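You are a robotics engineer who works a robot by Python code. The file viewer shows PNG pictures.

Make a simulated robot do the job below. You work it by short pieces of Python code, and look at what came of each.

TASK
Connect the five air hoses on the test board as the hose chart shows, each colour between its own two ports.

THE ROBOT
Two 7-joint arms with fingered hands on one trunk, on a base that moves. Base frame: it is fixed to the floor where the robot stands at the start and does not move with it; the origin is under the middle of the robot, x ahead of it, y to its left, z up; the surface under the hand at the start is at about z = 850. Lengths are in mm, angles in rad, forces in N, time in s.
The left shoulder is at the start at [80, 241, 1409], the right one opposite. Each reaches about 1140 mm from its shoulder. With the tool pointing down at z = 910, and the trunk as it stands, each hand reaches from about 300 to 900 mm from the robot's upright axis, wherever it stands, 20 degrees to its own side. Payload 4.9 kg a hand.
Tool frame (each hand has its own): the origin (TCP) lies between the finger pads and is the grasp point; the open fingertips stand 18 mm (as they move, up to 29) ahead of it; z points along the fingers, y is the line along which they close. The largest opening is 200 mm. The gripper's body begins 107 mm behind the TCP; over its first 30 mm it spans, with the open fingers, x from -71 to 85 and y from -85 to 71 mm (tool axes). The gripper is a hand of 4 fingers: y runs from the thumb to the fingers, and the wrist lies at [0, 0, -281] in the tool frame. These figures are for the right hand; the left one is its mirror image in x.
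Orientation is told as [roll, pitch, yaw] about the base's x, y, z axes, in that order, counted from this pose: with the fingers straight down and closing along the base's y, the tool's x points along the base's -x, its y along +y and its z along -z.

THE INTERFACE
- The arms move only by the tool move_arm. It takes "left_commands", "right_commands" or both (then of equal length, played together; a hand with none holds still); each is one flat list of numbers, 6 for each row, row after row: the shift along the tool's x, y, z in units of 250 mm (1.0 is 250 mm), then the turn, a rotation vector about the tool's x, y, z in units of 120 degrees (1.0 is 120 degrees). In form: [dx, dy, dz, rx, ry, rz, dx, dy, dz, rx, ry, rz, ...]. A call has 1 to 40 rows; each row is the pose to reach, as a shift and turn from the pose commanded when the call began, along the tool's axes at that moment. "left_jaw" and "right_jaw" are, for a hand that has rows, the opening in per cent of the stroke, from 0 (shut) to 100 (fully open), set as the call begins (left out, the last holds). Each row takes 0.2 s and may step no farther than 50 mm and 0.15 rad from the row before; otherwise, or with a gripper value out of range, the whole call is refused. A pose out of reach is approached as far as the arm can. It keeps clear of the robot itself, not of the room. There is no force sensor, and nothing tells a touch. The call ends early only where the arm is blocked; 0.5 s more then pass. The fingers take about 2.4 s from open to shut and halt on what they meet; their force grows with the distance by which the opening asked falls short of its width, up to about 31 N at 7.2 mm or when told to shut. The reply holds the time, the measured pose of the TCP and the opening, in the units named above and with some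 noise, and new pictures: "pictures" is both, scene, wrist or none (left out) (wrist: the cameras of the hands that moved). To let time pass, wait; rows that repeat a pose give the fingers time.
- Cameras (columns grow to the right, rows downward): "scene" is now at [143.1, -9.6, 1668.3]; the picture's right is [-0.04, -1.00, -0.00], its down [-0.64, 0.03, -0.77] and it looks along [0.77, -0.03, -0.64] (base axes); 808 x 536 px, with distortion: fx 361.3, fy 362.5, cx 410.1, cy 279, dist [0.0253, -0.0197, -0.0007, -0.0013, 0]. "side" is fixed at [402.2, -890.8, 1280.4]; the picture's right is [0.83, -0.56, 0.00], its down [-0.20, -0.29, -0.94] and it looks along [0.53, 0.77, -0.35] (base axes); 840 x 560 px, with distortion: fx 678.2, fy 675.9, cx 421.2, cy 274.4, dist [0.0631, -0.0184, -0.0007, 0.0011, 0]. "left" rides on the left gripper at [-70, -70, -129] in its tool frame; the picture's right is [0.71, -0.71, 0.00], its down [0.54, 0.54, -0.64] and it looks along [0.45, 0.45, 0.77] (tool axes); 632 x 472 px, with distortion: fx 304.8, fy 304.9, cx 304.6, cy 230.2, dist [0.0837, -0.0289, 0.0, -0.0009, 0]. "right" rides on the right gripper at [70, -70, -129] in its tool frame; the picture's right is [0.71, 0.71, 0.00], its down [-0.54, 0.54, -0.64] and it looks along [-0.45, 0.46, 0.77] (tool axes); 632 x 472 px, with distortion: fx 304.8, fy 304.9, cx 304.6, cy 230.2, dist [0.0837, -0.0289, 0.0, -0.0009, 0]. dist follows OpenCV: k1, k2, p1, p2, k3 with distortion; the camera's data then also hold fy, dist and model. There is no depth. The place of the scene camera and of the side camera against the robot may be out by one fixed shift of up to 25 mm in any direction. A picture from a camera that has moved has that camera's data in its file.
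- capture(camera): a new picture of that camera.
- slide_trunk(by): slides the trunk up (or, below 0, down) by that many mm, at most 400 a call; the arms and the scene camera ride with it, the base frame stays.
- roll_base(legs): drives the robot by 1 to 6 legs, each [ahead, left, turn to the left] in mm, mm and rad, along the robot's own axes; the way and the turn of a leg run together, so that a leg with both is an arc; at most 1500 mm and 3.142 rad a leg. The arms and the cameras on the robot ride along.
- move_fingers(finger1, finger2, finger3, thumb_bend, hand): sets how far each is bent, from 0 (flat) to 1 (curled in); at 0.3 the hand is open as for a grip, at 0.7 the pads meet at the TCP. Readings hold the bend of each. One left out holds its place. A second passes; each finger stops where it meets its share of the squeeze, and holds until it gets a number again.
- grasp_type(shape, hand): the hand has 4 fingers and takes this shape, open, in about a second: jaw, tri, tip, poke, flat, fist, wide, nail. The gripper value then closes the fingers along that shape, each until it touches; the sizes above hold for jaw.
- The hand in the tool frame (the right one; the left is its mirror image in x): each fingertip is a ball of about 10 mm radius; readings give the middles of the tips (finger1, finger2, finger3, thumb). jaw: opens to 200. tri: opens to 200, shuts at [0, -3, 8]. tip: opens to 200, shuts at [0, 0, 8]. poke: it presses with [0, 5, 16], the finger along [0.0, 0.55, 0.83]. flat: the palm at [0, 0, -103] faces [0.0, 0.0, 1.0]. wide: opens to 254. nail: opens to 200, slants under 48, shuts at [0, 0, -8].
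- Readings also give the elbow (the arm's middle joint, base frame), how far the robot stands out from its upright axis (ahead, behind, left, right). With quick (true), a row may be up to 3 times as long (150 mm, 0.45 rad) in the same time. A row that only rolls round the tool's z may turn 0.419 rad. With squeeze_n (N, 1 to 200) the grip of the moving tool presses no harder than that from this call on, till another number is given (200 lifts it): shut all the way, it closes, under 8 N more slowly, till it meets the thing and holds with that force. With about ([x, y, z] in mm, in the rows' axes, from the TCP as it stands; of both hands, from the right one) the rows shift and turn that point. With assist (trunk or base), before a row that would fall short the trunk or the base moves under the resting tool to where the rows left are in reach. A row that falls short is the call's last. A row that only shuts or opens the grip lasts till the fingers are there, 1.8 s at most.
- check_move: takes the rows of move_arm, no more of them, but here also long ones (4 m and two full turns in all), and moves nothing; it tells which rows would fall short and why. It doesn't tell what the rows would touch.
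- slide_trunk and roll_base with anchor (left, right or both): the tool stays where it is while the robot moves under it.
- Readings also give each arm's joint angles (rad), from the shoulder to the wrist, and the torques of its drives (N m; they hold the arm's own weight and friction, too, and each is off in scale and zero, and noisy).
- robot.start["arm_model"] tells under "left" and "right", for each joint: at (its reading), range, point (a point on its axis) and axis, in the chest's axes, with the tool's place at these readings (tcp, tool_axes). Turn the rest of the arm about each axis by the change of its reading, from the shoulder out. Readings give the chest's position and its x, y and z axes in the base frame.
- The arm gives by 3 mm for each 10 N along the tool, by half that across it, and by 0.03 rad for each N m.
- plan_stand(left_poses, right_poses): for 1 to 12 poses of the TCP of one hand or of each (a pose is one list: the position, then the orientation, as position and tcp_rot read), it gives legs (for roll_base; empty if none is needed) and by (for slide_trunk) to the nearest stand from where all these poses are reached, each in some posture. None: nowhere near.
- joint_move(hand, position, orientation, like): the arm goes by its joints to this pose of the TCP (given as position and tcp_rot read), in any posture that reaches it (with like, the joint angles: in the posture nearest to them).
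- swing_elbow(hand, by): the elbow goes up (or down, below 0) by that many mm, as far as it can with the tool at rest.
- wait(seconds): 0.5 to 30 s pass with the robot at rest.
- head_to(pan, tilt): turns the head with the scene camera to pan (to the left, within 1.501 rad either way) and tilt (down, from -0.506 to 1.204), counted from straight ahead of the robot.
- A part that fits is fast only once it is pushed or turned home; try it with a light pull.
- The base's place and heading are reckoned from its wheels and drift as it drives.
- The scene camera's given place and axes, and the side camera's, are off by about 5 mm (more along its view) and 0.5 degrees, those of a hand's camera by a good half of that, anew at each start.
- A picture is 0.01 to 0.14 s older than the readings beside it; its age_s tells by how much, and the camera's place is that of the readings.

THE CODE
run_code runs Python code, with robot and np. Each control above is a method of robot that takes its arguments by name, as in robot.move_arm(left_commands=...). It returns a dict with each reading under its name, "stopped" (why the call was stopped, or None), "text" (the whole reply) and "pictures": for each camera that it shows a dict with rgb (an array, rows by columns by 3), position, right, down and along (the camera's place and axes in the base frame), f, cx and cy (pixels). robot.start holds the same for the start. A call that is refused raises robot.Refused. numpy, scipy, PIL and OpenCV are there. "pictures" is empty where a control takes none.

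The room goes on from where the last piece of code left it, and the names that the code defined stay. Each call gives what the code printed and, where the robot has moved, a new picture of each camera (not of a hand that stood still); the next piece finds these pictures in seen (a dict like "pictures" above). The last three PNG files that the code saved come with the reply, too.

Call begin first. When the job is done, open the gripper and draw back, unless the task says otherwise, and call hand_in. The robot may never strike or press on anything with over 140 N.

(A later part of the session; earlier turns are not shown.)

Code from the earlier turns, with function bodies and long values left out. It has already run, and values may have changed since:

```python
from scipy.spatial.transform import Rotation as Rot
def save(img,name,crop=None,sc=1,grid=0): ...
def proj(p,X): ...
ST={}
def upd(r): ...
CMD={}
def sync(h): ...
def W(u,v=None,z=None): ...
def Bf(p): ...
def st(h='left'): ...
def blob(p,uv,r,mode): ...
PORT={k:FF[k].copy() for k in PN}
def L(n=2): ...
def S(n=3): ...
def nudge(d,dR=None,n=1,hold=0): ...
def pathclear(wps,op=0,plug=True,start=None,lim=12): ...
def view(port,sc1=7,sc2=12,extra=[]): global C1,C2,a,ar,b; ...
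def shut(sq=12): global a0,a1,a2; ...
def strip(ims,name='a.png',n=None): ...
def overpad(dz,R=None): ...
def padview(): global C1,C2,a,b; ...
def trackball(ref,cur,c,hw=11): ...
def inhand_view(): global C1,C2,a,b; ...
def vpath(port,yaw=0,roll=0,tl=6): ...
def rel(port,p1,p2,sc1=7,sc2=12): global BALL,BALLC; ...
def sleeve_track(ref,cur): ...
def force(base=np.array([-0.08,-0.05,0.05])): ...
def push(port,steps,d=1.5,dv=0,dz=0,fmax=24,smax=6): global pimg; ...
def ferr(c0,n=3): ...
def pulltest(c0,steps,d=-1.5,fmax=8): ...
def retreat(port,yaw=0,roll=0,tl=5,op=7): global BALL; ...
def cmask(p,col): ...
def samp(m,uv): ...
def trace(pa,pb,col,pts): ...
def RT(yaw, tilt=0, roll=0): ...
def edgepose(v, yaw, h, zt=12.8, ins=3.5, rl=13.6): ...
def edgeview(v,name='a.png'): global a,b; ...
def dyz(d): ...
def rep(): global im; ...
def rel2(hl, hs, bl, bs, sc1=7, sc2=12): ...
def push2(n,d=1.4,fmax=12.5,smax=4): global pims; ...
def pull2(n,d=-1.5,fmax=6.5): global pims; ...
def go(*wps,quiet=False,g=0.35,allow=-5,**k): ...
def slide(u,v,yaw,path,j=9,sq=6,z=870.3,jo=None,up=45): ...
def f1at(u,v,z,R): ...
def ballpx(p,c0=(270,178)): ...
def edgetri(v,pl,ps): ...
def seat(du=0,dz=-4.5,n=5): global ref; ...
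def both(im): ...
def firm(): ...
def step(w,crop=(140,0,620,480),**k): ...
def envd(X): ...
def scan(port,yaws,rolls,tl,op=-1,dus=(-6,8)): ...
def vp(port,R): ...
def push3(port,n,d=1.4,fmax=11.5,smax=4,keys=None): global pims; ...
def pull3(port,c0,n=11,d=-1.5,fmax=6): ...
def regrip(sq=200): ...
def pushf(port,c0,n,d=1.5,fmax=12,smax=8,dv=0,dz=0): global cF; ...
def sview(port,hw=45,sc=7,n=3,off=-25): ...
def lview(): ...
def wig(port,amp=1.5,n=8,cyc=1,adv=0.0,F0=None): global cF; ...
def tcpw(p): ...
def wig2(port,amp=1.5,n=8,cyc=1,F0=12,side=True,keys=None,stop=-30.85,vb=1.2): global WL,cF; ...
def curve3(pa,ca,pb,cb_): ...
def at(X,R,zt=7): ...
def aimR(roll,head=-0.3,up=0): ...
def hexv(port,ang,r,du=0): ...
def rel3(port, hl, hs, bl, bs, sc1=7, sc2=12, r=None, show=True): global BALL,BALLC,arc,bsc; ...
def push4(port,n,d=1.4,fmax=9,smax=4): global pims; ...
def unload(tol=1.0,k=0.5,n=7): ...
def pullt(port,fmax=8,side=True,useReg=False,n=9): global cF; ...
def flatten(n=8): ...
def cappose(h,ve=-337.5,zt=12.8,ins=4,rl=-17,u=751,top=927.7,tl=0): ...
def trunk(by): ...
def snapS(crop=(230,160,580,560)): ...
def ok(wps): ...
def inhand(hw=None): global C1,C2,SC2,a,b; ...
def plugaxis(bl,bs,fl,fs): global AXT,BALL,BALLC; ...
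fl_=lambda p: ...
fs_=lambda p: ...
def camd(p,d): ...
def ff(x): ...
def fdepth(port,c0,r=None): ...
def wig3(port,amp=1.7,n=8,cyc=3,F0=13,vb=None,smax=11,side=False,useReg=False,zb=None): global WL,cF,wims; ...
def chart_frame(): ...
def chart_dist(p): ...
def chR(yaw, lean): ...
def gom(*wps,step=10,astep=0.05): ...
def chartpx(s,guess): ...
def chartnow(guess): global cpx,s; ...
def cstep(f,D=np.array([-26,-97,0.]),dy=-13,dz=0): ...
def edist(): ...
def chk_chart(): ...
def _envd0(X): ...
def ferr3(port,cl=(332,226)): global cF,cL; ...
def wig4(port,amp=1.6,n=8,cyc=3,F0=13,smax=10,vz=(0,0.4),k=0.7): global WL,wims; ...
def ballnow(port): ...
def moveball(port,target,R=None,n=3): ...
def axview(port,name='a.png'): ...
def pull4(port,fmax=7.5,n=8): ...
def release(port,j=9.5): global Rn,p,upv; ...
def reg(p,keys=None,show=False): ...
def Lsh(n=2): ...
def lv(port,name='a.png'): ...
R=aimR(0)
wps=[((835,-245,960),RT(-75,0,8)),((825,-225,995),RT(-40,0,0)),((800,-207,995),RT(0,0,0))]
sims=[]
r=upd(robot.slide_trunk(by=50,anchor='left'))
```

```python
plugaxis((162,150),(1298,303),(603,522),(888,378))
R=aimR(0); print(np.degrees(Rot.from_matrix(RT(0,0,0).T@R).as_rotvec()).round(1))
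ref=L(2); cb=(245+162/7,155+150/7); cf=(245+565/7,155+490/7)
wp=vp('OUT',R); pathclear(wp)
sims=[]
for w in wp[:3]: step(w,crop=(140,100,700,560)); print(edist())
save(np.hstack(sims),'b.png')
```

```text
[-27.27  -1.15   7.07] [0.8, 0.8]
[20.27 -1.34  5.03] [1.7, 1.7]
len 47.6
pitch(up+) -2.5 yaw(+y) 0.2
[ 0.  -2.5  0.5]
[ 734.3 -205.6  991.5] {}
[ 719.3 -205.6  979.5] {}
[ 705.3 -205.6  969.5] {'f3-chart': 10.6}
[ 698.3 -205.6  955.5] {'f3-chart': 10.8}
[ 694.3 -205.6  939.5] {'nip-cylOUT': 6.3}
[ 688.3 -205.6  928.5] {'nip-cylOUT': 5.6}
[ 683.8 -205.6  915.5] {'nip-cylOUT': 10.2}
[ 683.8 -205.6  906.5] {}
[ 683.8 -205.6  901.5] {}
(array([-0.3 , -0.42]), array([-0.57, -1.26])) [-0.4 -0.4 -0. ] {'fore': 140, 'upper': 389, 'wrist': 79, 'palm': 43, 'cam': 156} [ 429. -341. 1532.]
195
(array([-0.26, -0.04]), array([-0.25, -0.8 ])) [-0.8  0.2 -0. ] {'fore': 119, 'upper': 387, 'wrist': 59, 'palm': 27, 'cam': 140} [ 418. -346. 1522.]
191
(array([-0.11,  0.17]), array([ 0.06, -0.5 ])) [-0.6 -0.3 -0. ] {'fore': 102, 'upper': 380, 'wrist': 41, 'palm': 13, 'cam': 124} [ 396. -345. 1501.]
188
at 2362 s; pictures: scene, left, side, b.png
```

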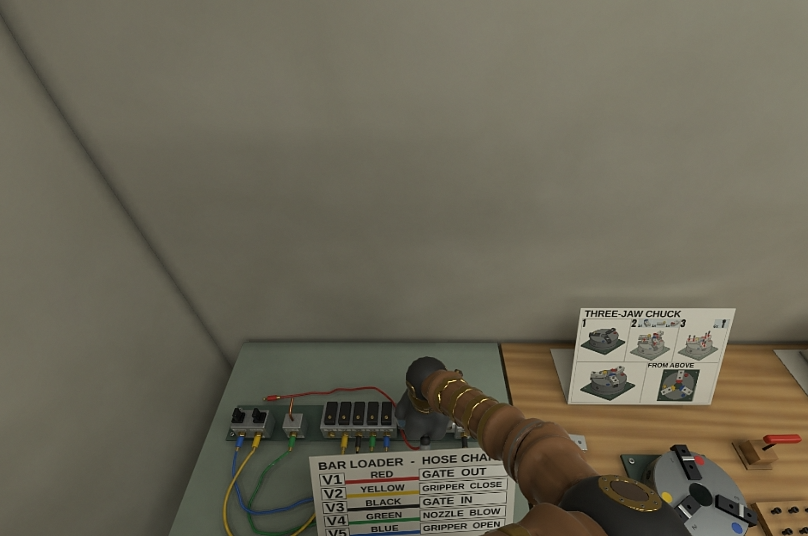

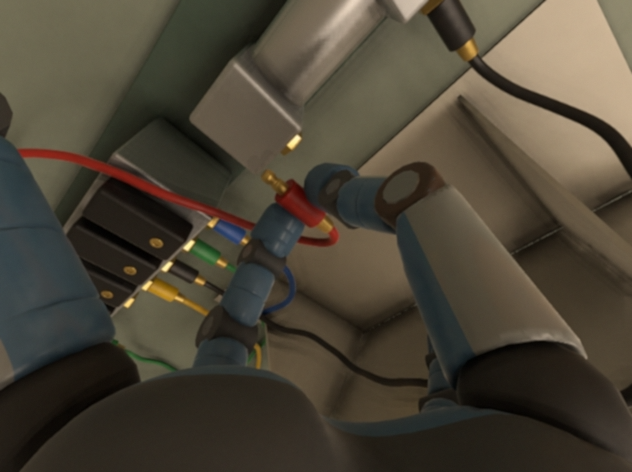

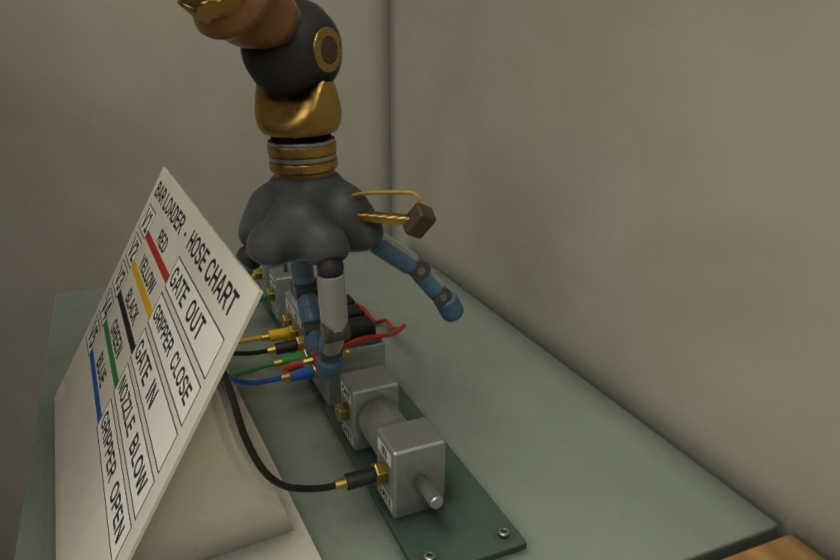

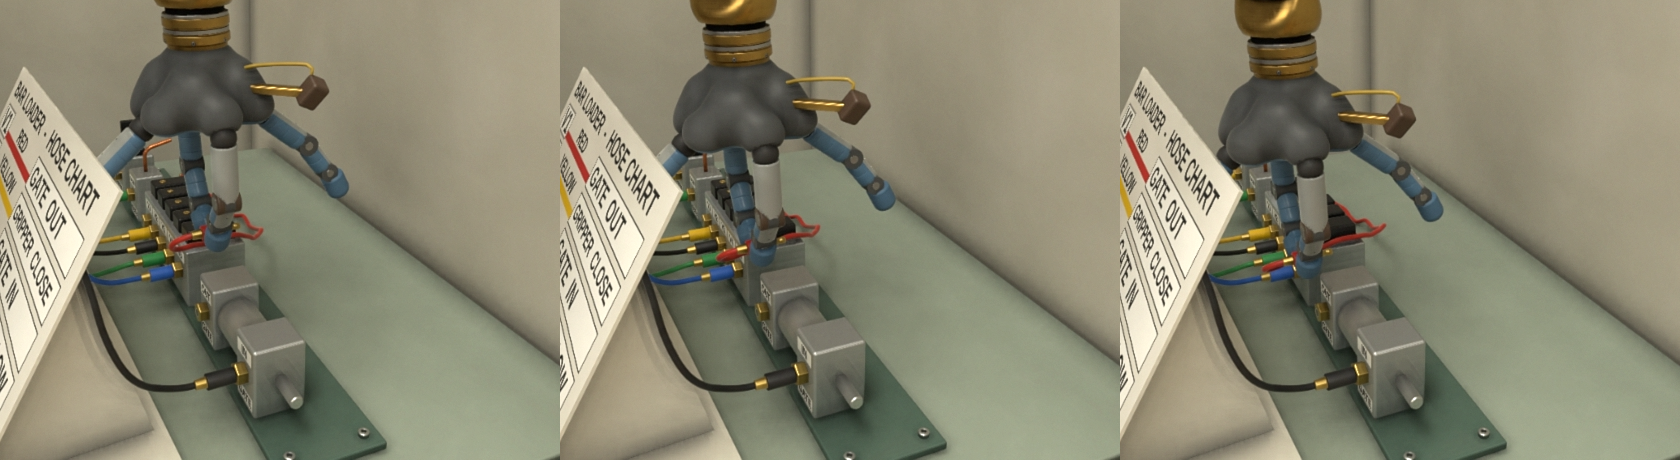

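```python
sims=[]
for w in wp[3:7]: step(w,crop=(140,200,560,560)); print(edist())
save(np.hstack(sims),'b.png'); chk_chart(); view('OUT')
```

```text
(array([0.01, 0.37]), array([-0.47, -1.44])) [0.5 0.6 0. ] {'fore': 87, 'upper': 374, 'wrist': 33, 'palm': 12, 'cam': 120} [ 390. -345. 1493.]
194
(array([-0.08,  0.13]), array([0.92, 1.03])) [ 0.2 -0.2  0. ] {'fore': 71, 'upper': 364, 'wrist': 29, 'palm': 17, 'cam': 121} [ 393. -340. 1483.]
204
(array([-0.02,  0.28]), array([1.35, 1.77])) [-0.1  0.1 -0. ] {'fore': 58, 'upper': 361, 'wrist': 22, 'palm': 17, 'cam': 119} [ 387. -334. 1476.]
208
(array([0.1 , 0.54]), array([0.35, 0.05])) [ 0.4 -0.3  0. ] {'fore': 45, 'upper': 351, 'wrist': 17, 'palm': 19, 'cam': 121} [ 369. -331. 1451.]
224
chart [[163.3000030517578, 166.0], [259.0, 291.0]] [ 597.   35. 1116.] [ 619. -388. 1116.]
no dots
(225, 118, 321, 214) (301, 386, 357, 442)
at 2365 s; pictures: scene, left, side, b.png, a.png
```

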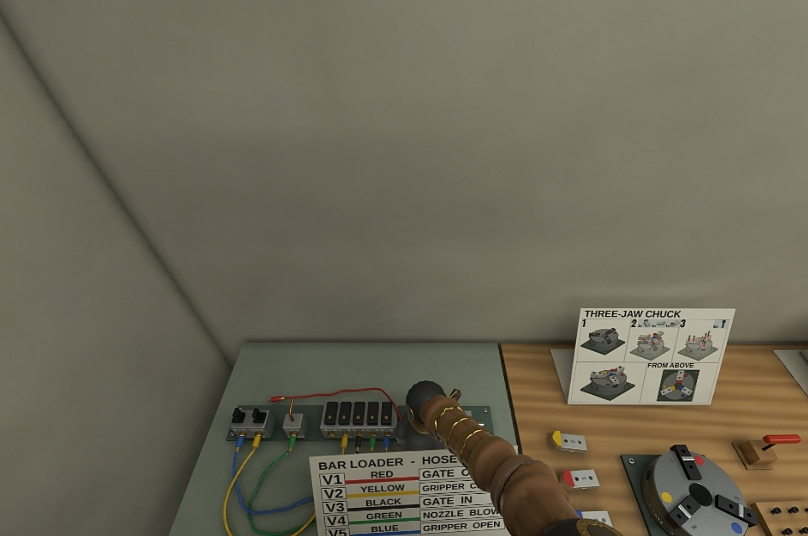

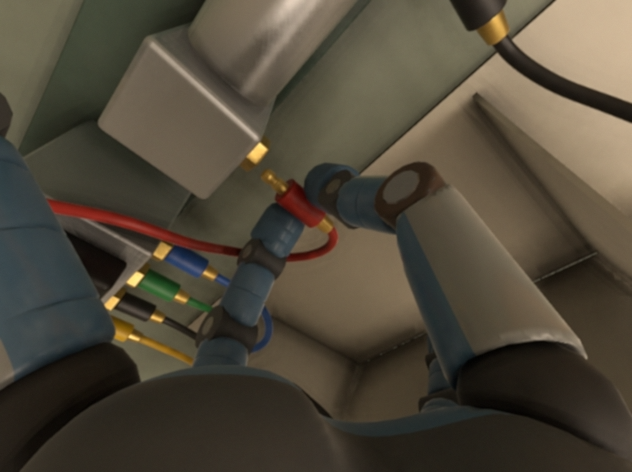

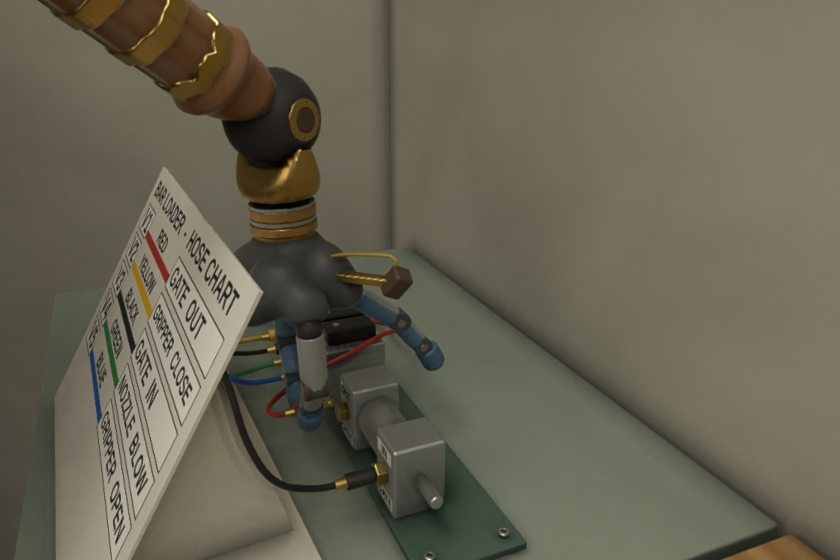

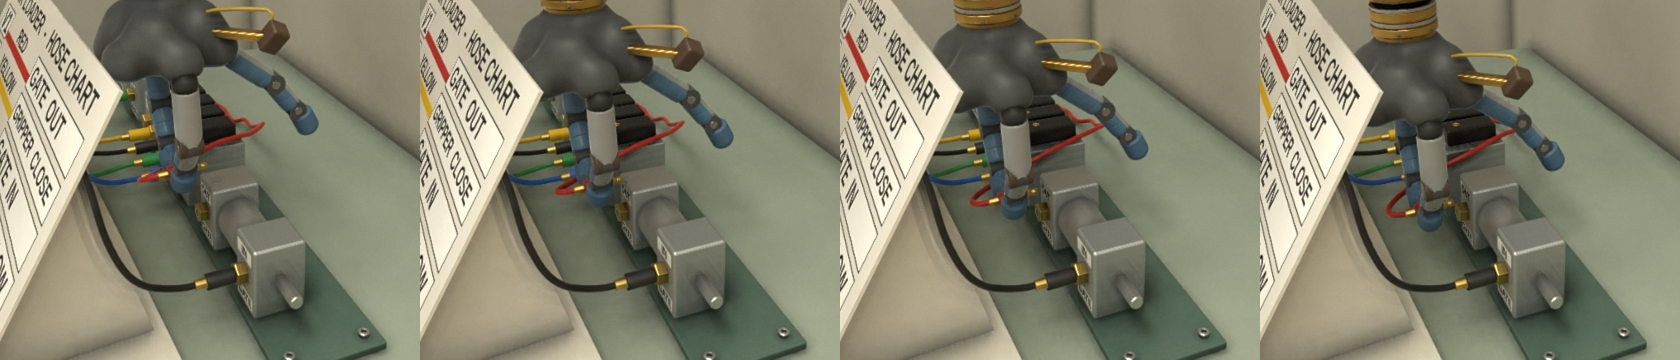

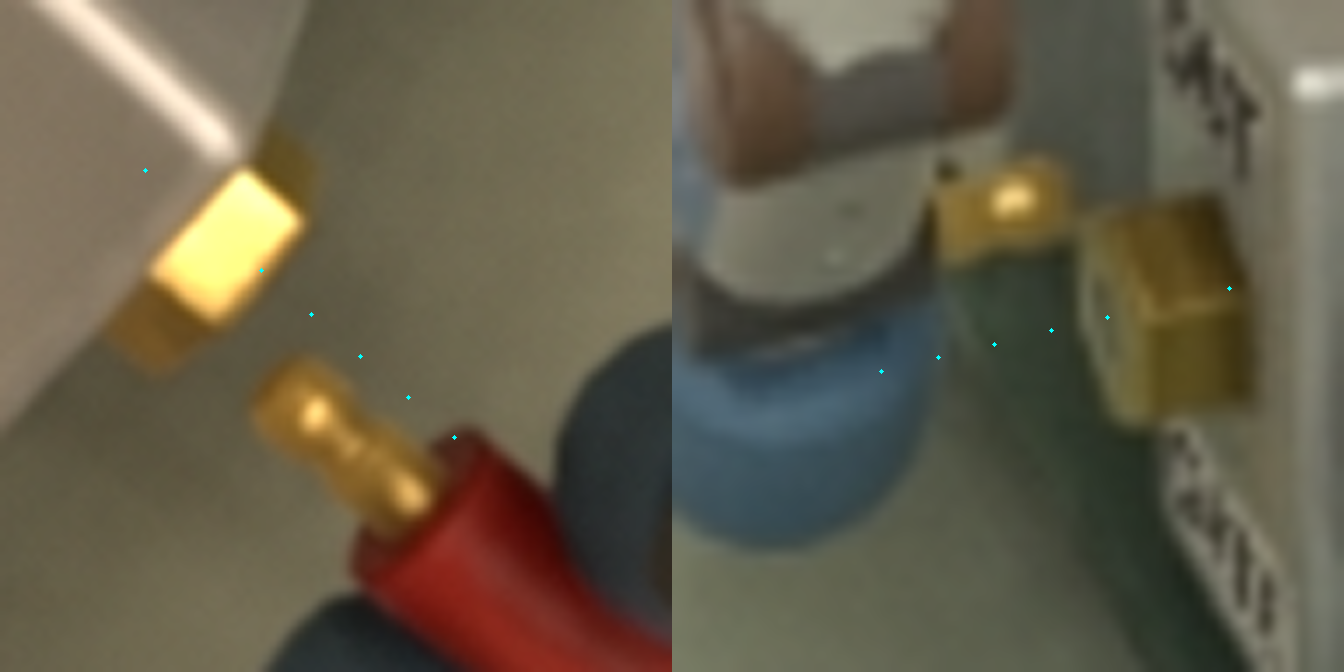

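```python
rel3('OUT',{(30,0):(157,377),(90,0):(222,328),(150,0):(305,226),(210,0):(321,158)},{(90,0):(1105,222),(150,0):(1150,312),(210,0):(1154,426)},(303,406),(1030,201)); st(); print(Bf(CMD['left'][0]).round(1))
```

```text
r 10.2 shiftL [-1.2 -1.1 -0.2] shiftS [-0.8  0.4  0.2] res [-0.1 -0.5 -0.8  0.9  0.6 -2.4  0.4  2.1  1.9 -1.4 -1.1  2.2 -0.8 -0.8]
rel [-7.09 -1.67 14.35] [0.2, 0.2] tool [-27.5   -1.59   6.66]
uvz [ 684.8 -206.5  915.4] rpy [-0.2 -2.4 -0.5] q [-1.44  1.19  2.28  1.65 -1.   -0.92  1.02] elb [ 369. -331. 1451.] {'fore': 45, 'upper': 351, 'wrist': 17, 'palm': 19, 'cam': 121} t 2364.8
[ 684.1 -205.9  915.5]
at 2365 s; pictures: a.png
```

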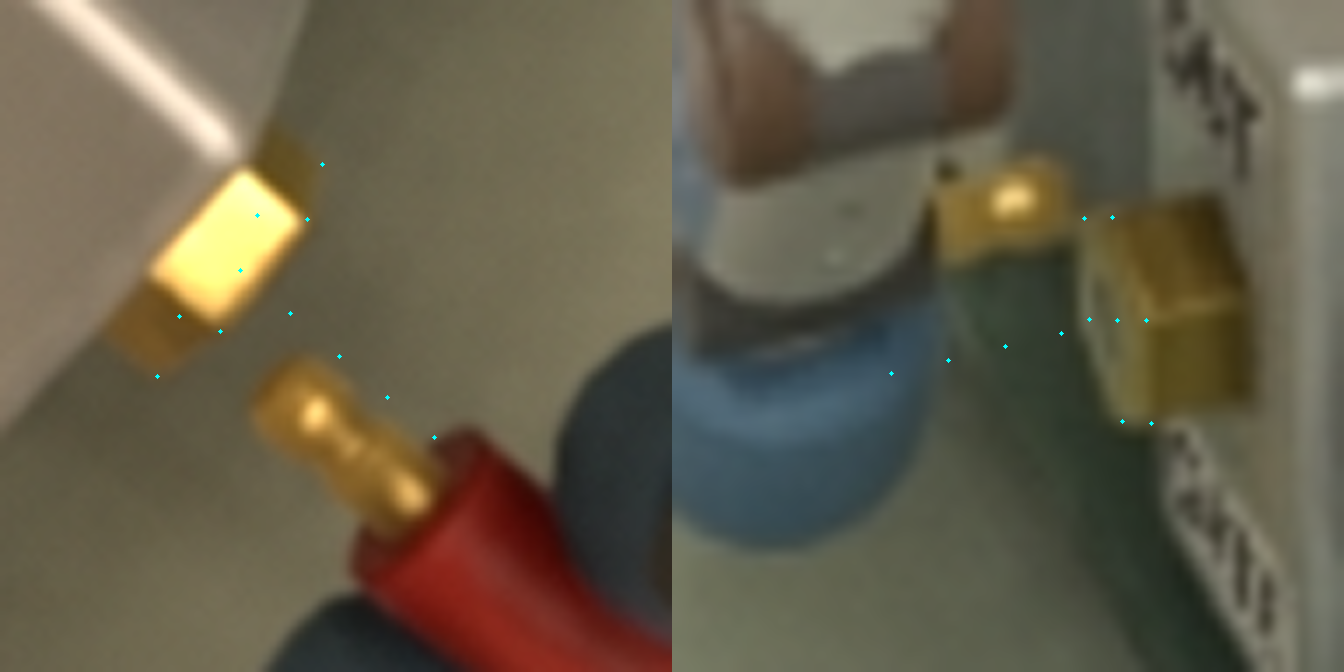

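```python
nudge((0.8,1.7,-7),n=2,hold=1); print(force()); nudge((0.6,0,-7.2),n=3,hold=2); print(force()); st(); view('OUT')
```

```text
[0.3 0.  0. ]
[ 0.  -0.5  0. ]
uvz [ 685.4 -204.2  901.1] rpy [-0.2 -2.4 -0.5] q [-1.44  1.17  2.29  1.61 -1.   -0.91  1.03] elb [ 373. -327. 1443.] {'fore': 35, 'upper': 342, 'wrist': 18, 'palm': 27, 'cam': 129} t 2367.2
no dots
(224, 130, 320, 226) (301, 386, 357, 442)
at 2367 s; pictures: scene, left, side, a.png
```

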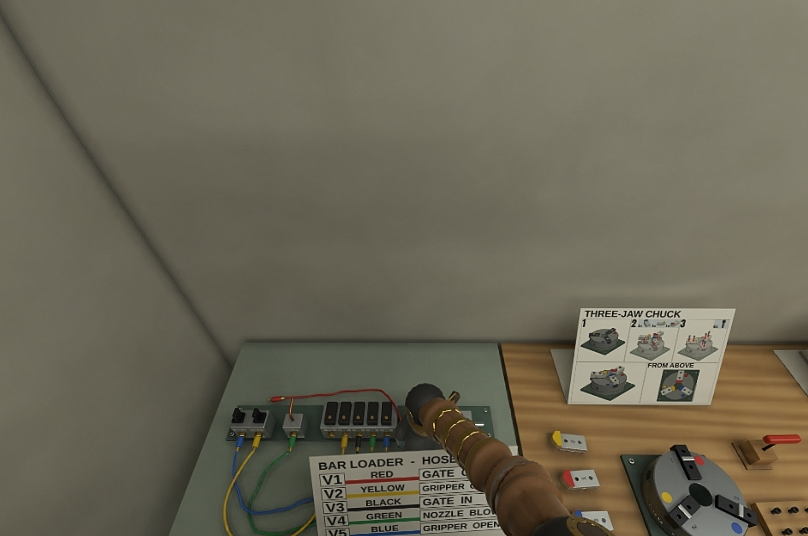

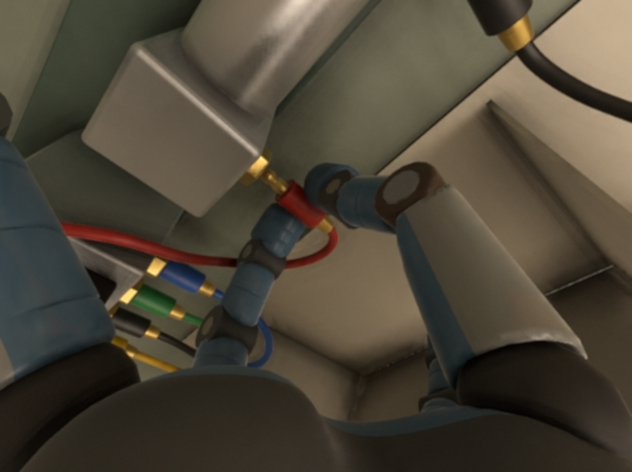

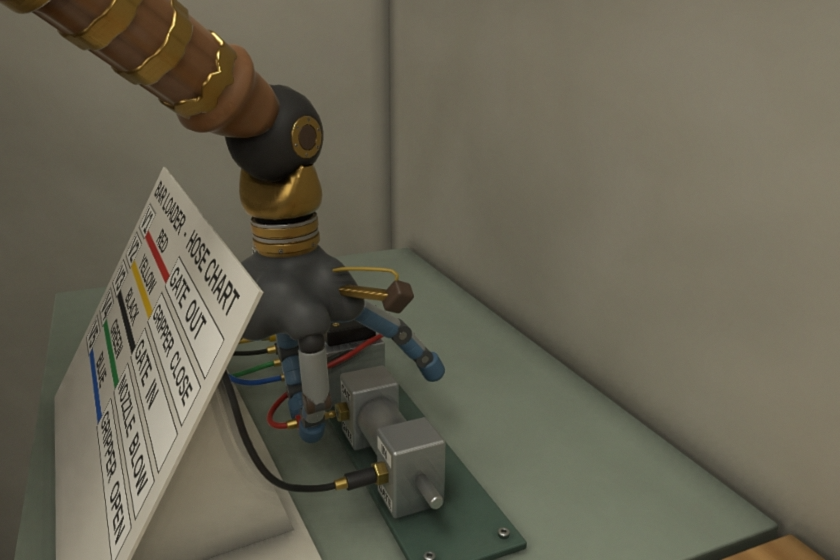

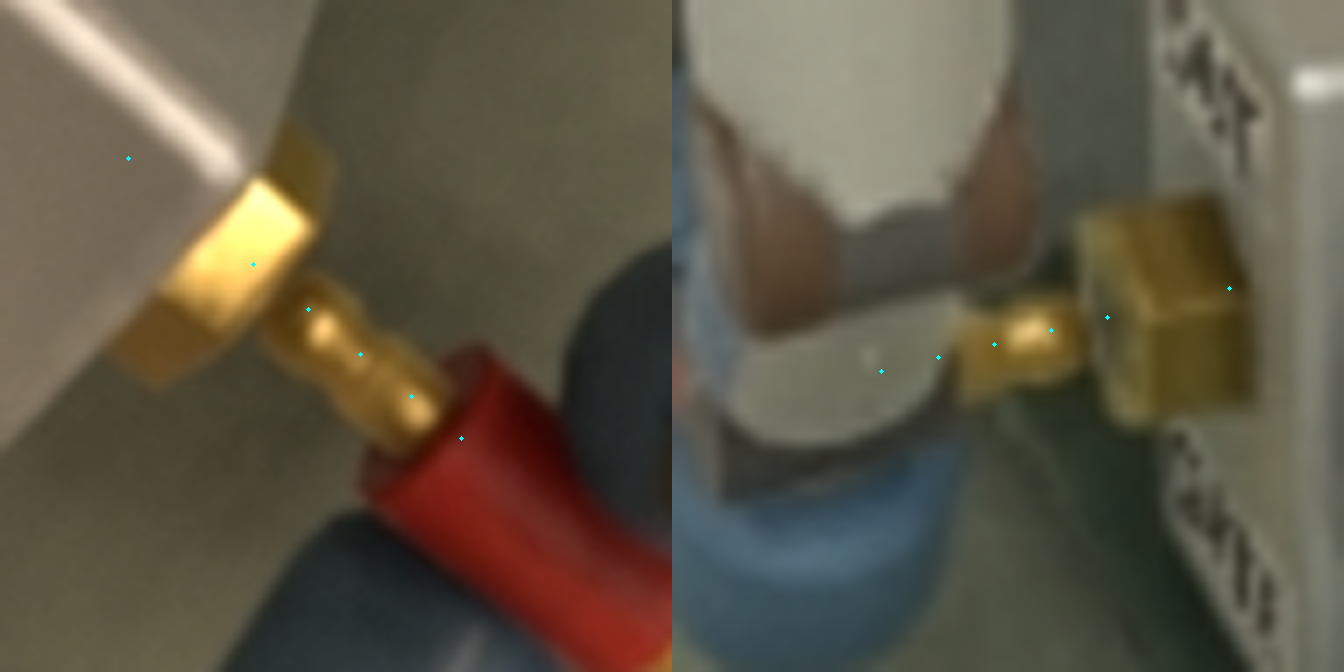

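```python
rr=rel3('OUT',{(30,0):(158,390),(90,0):(224,336),(150,0):(316,232),(210,0):(338,163)},{(90,0):(1105,222),(150,0):(1150,312),(210,0):(1154,426)},(311,323),(1046,338))
```

```text
r 10.1 shiftL [ 0.2 -1.1  0.1] shiftS [-0.8  0.5  0.2] res [ 0.2 -1.2  0.5  3.   0.7 -1.9 -1.5  0.1  2.  -1.1 -1.2  2.2 -0.9 -1.1]
rel [-5.81 -0.16 -0.49] [0.3, 0.3] tool [-27.19  -1.29   7.27]
at 2367 s; pictures: a.png
```

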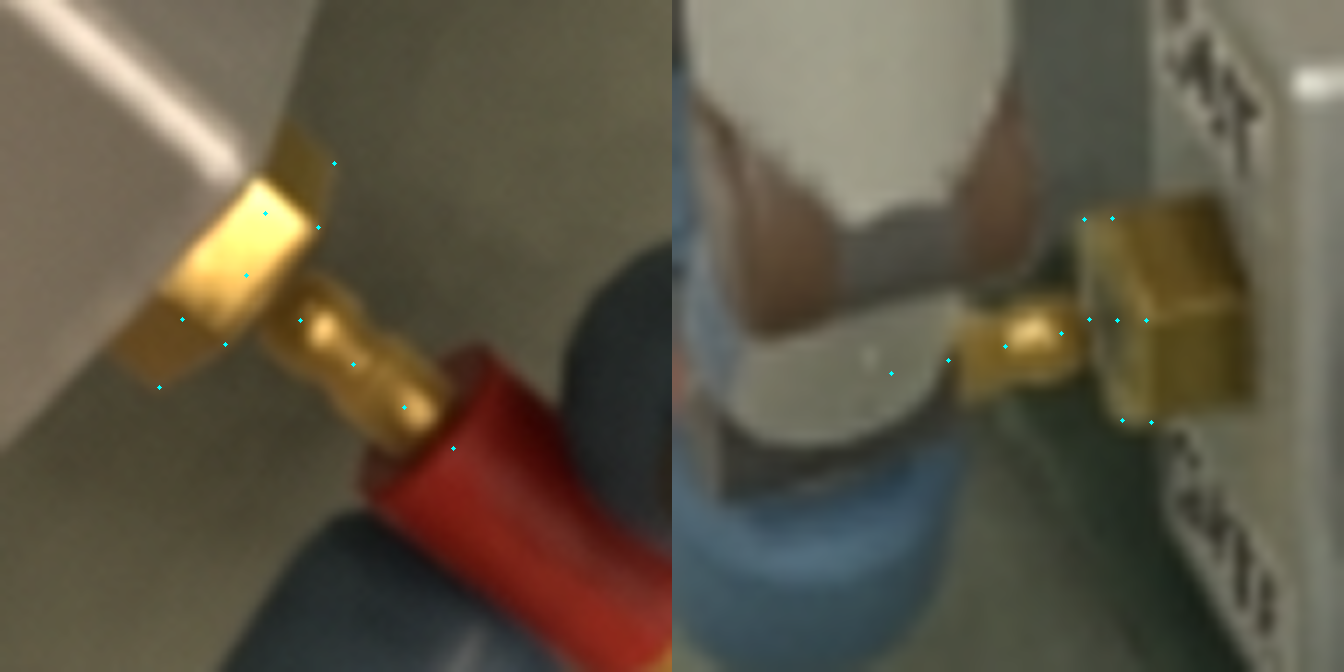

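```python
nudge((1.2,0.3,0.4),hold=1); REF=L(2); PUSH=[0]; FB=force()*[0,1,1]; print(FB)
push4('OUT',14,fmax=5.5,smax=5); save(sview('OUT',hw=45,sc=12),'a.png')
```

```text
[-0.   0.3 -0. ]
cmd 1.4 ball [-0.5  2.1  1.5] slip [0.39 0.5 ] F [0.9 0.6 0. ]
cmd 2.8 ball [0.2 2.7 0.6] slip [0.61 0.65] F [-0.5  0.2 -0. ]
cmd 4.2 ball [ 0.1  1.4 -0.8] slip [0.63 0.24] F [0.2 0.9 0. ]
cmd 5.6 ball [ 2.6  1.7 -0.1] slip [0.75 0.19] F [2.2 1.3 0.1]
cmd 7.0 ball [ 3.5  1.2 -1.1] slip [1.07 0.47] F [3.3 0.7 0.1]
cmd 8.4 ball [ 3.8  1.5 -1.2] slip [1.13 0.25] F [3.9 1.2 0.2]
cmd 9.8 ball [4.8 2.  0.7] slip [1.28 0.08] F [5.6 1.6 0.2]
force
at 2371 s; pictures: scene, left, side, b.png, a.png
```

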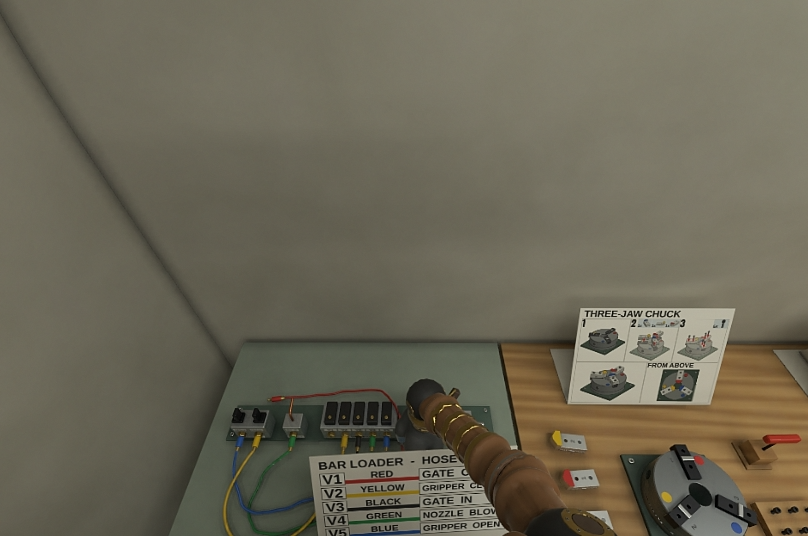

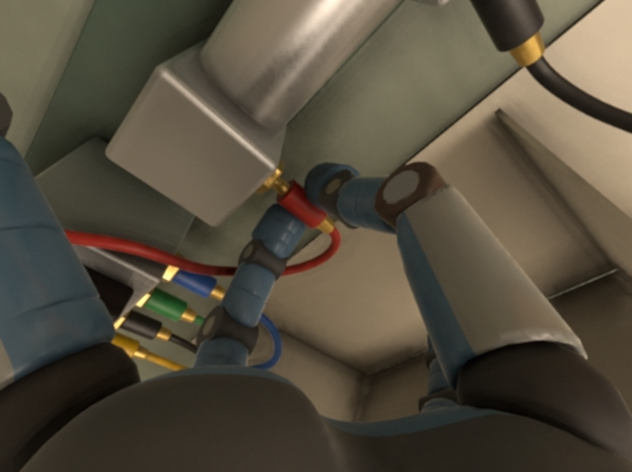

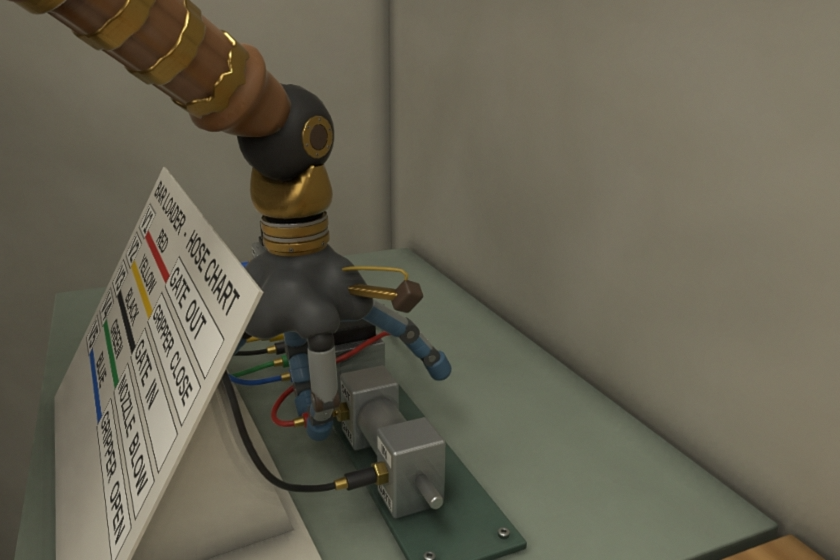

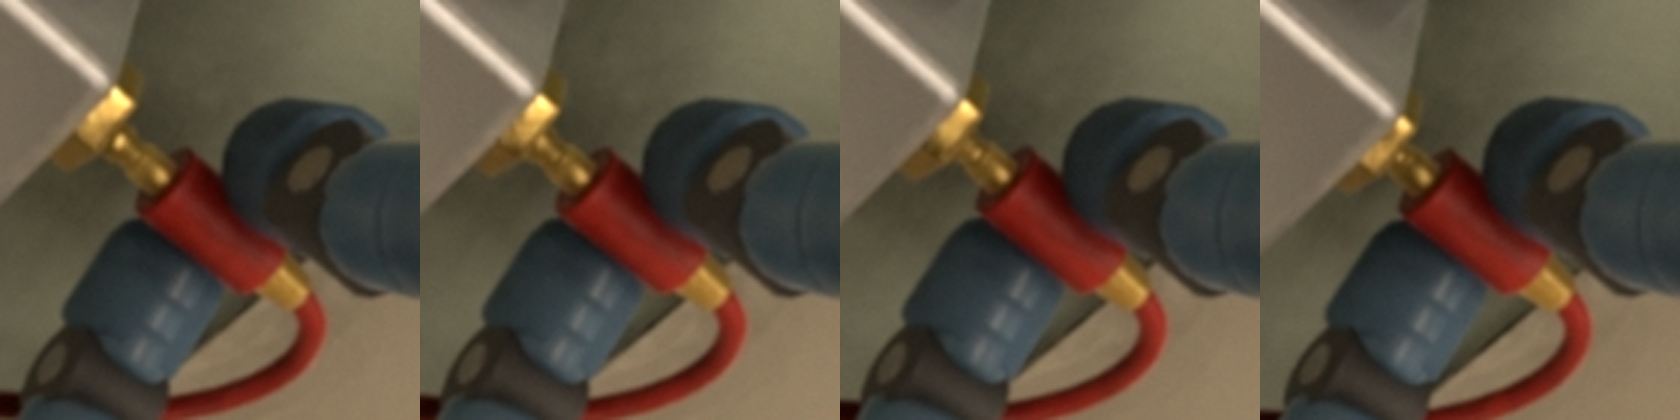

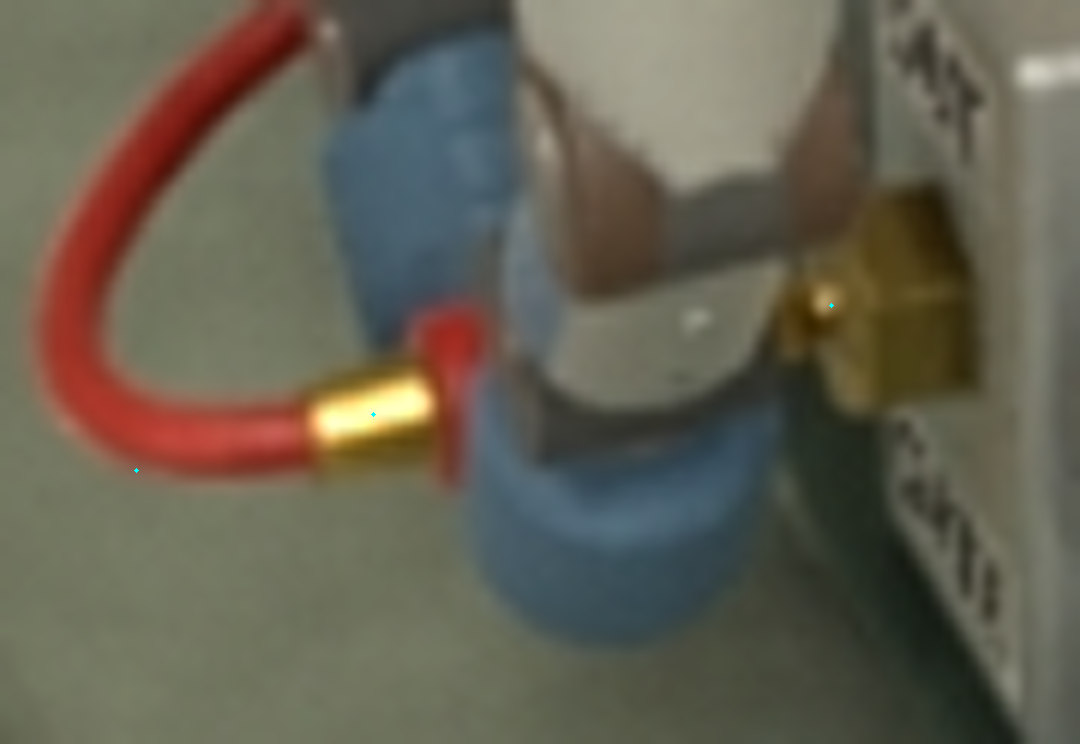

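```python
cF=proj(S(1),PORT['OUT']+W(-40,0,-0.5)); cF,X=fdepth('OUT',cF); print(cF,X)
unload(); regrip(); flatten(); REF=L(2); PUSH=[0]; nudge((3.5,0.5,0),n=2,hold=1); print(force()); wig3('OUT',cyc=3,F0=12,side=True); save(sview('OUT',hw=45,sc=12),'a.png')
```

```text
[298.37 420.97] [-40.2   0.    0.2]
unloaded [-0.9 -0.4 -0. ] [np.float64(5.550000000000002)]
[0.1, 0.69, 0.1, 0.68] [[-138.0, 0.0, -7.4], [0.5, 12.5, 8.1], [137.7, -0.2, -7.4], [0.5, -14.5, 8.4]] [-0.5 -0.4 -0. ]
[0.0, 0.69, 0.0, 0.68] [[-140.0, -0.4, -10.0], [0.5, 12.5, 8.1], [139.9, 0.6, -10.0], [0.5, -14.5, 8.4]] [ 0.3 -0.7  0. ]
[0.0, 0.69, 0.0, 0.68] [[-140.0, -0.4, -10.0], [0.5, 12.5, 8.1], [139.9, 0.6, -10.0], [0.5, -14.5, 8.4]]
[4.4 0.8 0.2]
cyc 0 cmd 7.9 off [0. 0.] F [8.  1.5 0.3] hand [-20.    1.1   5.7] slip [2.1 1.5] plug -21.4 f2x 2.4 ('ferrule', array([-38.8,   0. ,  -2. ]), 'play 2.8')
cyc 1 cmd 8.8 off [0. 0.] F [11.8  2.2  0.5] hand [-18.9   0.7   5.6] slip [3.2 2.3] plug -20.9 f2x 1.7 ('ferrule', array([-38.4,   0. ,  -2.5]), 'play 1.5')
cyc 2 cmd 9.0 off [0. 0.] F [11.9  2.1  0.5] hand [-18.2   1.5   5.9] slip [3.4 2.3] plug -20.4 f2x 2.6 ('ferrule', array([-37.8,   0. ,  -2.3]), 'play 1.2')
at 2393 s; pictures: scene, left, side, b.png, a.png
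```

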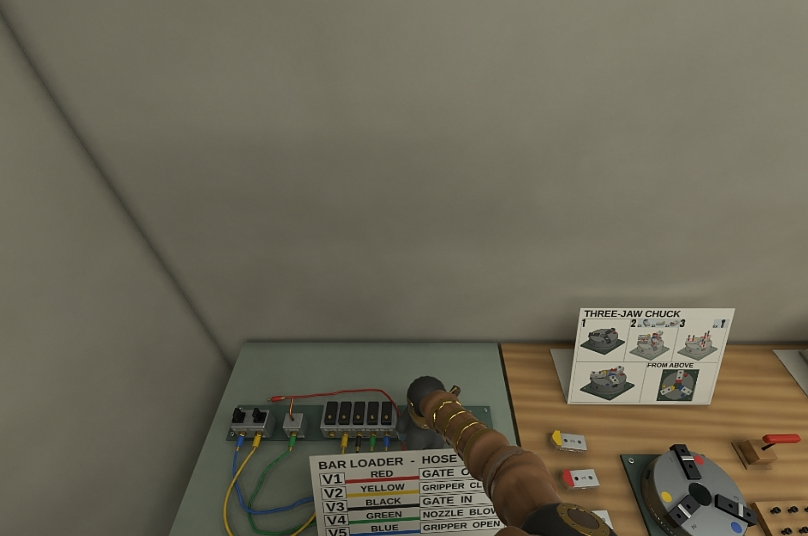

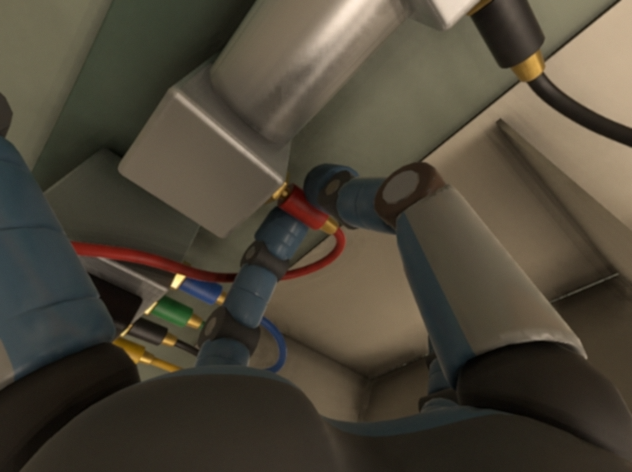

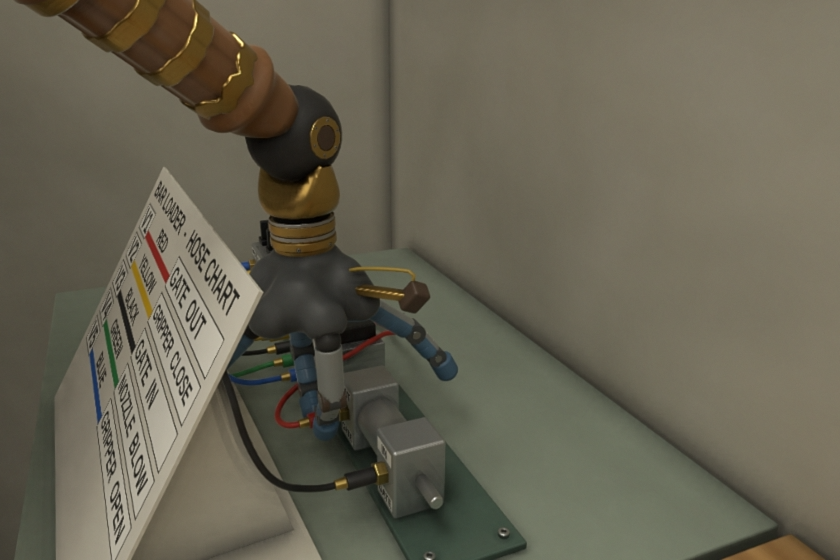

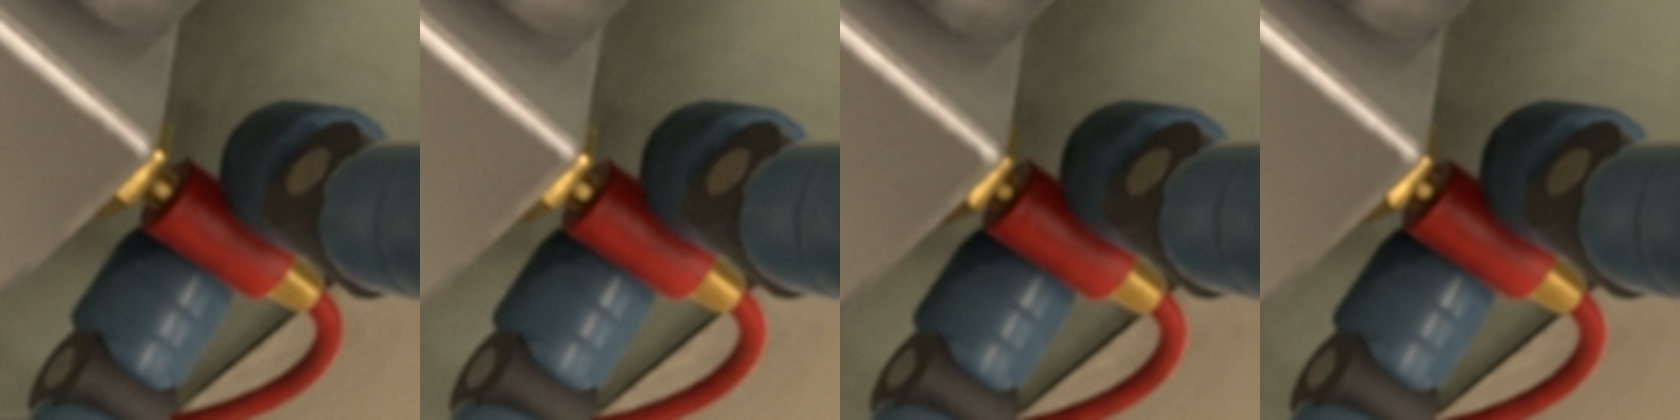

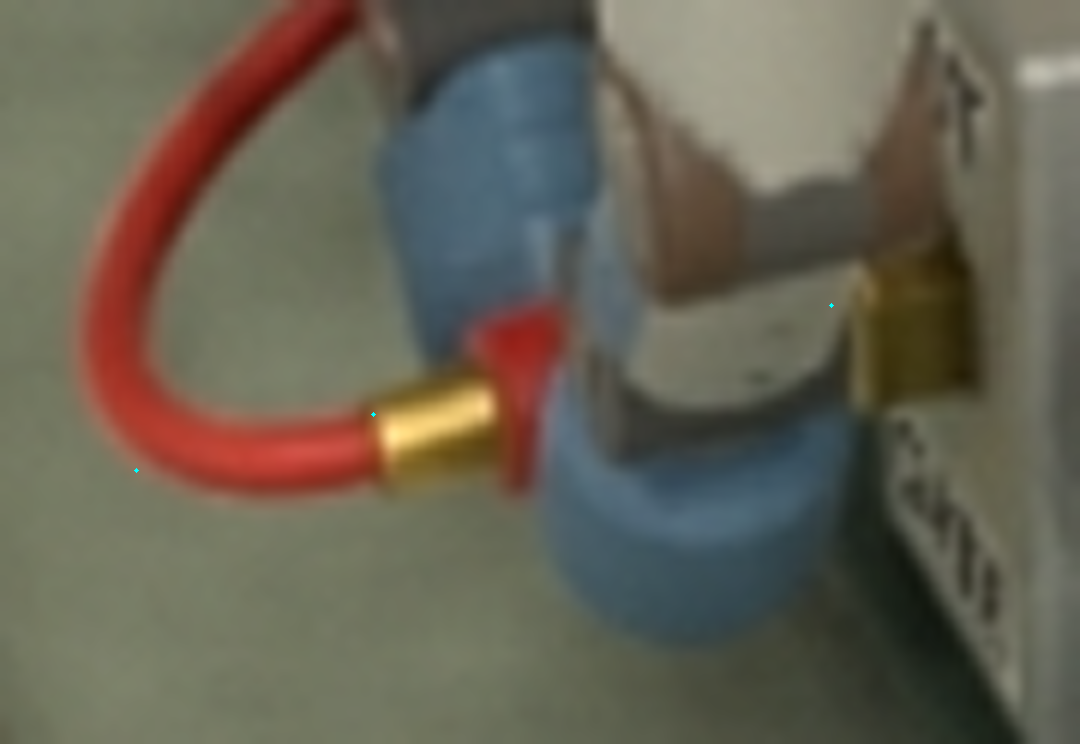

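```python
print(cF, fdepth('OUT',cF)); view('OUT')
```

```text
[301.37 422.84] (array([301.09, 422.8 ]), array([-37.6,   0. ,  -2.7]))
no dots
(244, 149, 340, 245) (301, 386, 357, 442)
at 2393 s; pictures: a.png
```

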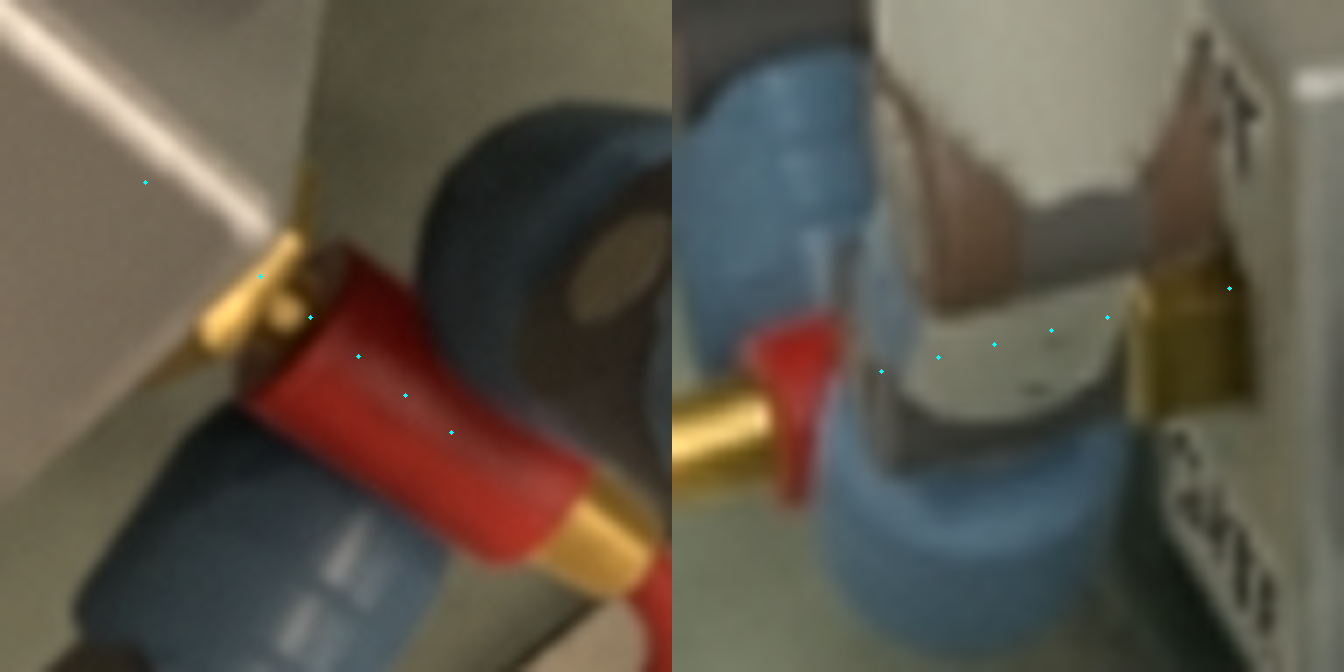

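```python
_blob0=blob
def blob(p,uv,r,mode):
    if mode=='brass' and REDMODE:
        q=dict(p); a=p['rgb'].copy(); a[...,0]=a[...,1]; q['rgb']=a; return _blob0(q,uv,r,mode)
    return _blob0(p,uv,r,mode)
REDMODE=True
cF=np.array([304.,422.]); print(fdepth('OUT',cF)); 
for i in range(3): print(ferr3('OUT',(329.5,225.5)),cF)
print(force())
```

```text
(array([303.64, 422.1 ]), array([-35. ,  -0. ,  -2.6]))
(array([-36. ,  -1.2,  -0.7]), array([1., 1.]), array([329.4, 226.5])) [303.606 421.935]
(array([-36. ,  -1.2,  -0.6]), array([1., 1.]), array([329.5, 226.5])) [303.631 421.934]
(array([-36. ,  -1.2,  -0.7]), array([1., 1.]), array([329.5, 226.5])) [303.614 421.946]
[11.4  3.1  0.4]
at 2393 s; pictures: none, as the robot has not moved
```

```python
nudge((-1.5,1.2,1.3),n=2,hold=1); PUSH[0]-=1.5; print(force(),ferr3('OUT',cL),fdepth('OUT',cF))
wig4('OUT',cyc=3,F0=12.5,vz=(0,0.6)); axview('OUT')
```

```text
[8.4 2.5 0.3] (array([-35.7,  -0.4,   0.2]), array([1.1, 1.1]), array([328.6, 226.4])) (array([303.68, 420.97]), array([-34.9,  -0. ,  -1.3]))
cyc 0 cmd 10.7 off [0. 0.] F [11.9  3.4  0.5] hand [-17.7   1.2   6.8] slip [3.7 2. ] f2 [2.6, 11.9, 8.0] ferrule [-35.6  -1.5   1.1] play [0.7 3.  1.5] side [-34.4   0.   -1.7]
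cyc 1 cmd 11.9 off [ 1.  -0.3] F [11.9  4.4  0.4] hand [-15.9   1.6   6.6] slip [4.2 1.9] f2 [2.6, 11.9, 8.0] ferrule [-33.9  -0.    0. ] play [1.1 3.1 3. ] side [-32.8   0.   -1.2]
cyc 2 cmd 14.5 off [1.  0.1] F [11.8  4.4  0.4] hand [-14.    2.1   5.9] slip [5.9 3. ] f2 [2.6, 11.9, 8.0] ferrule [-32.2  -0.2   0.6] play [2.1 1.7 2.6] side [-30.8  -0.   -1.3]
at 2407 s; pictures: scene, left, side, b.png, a.png
```

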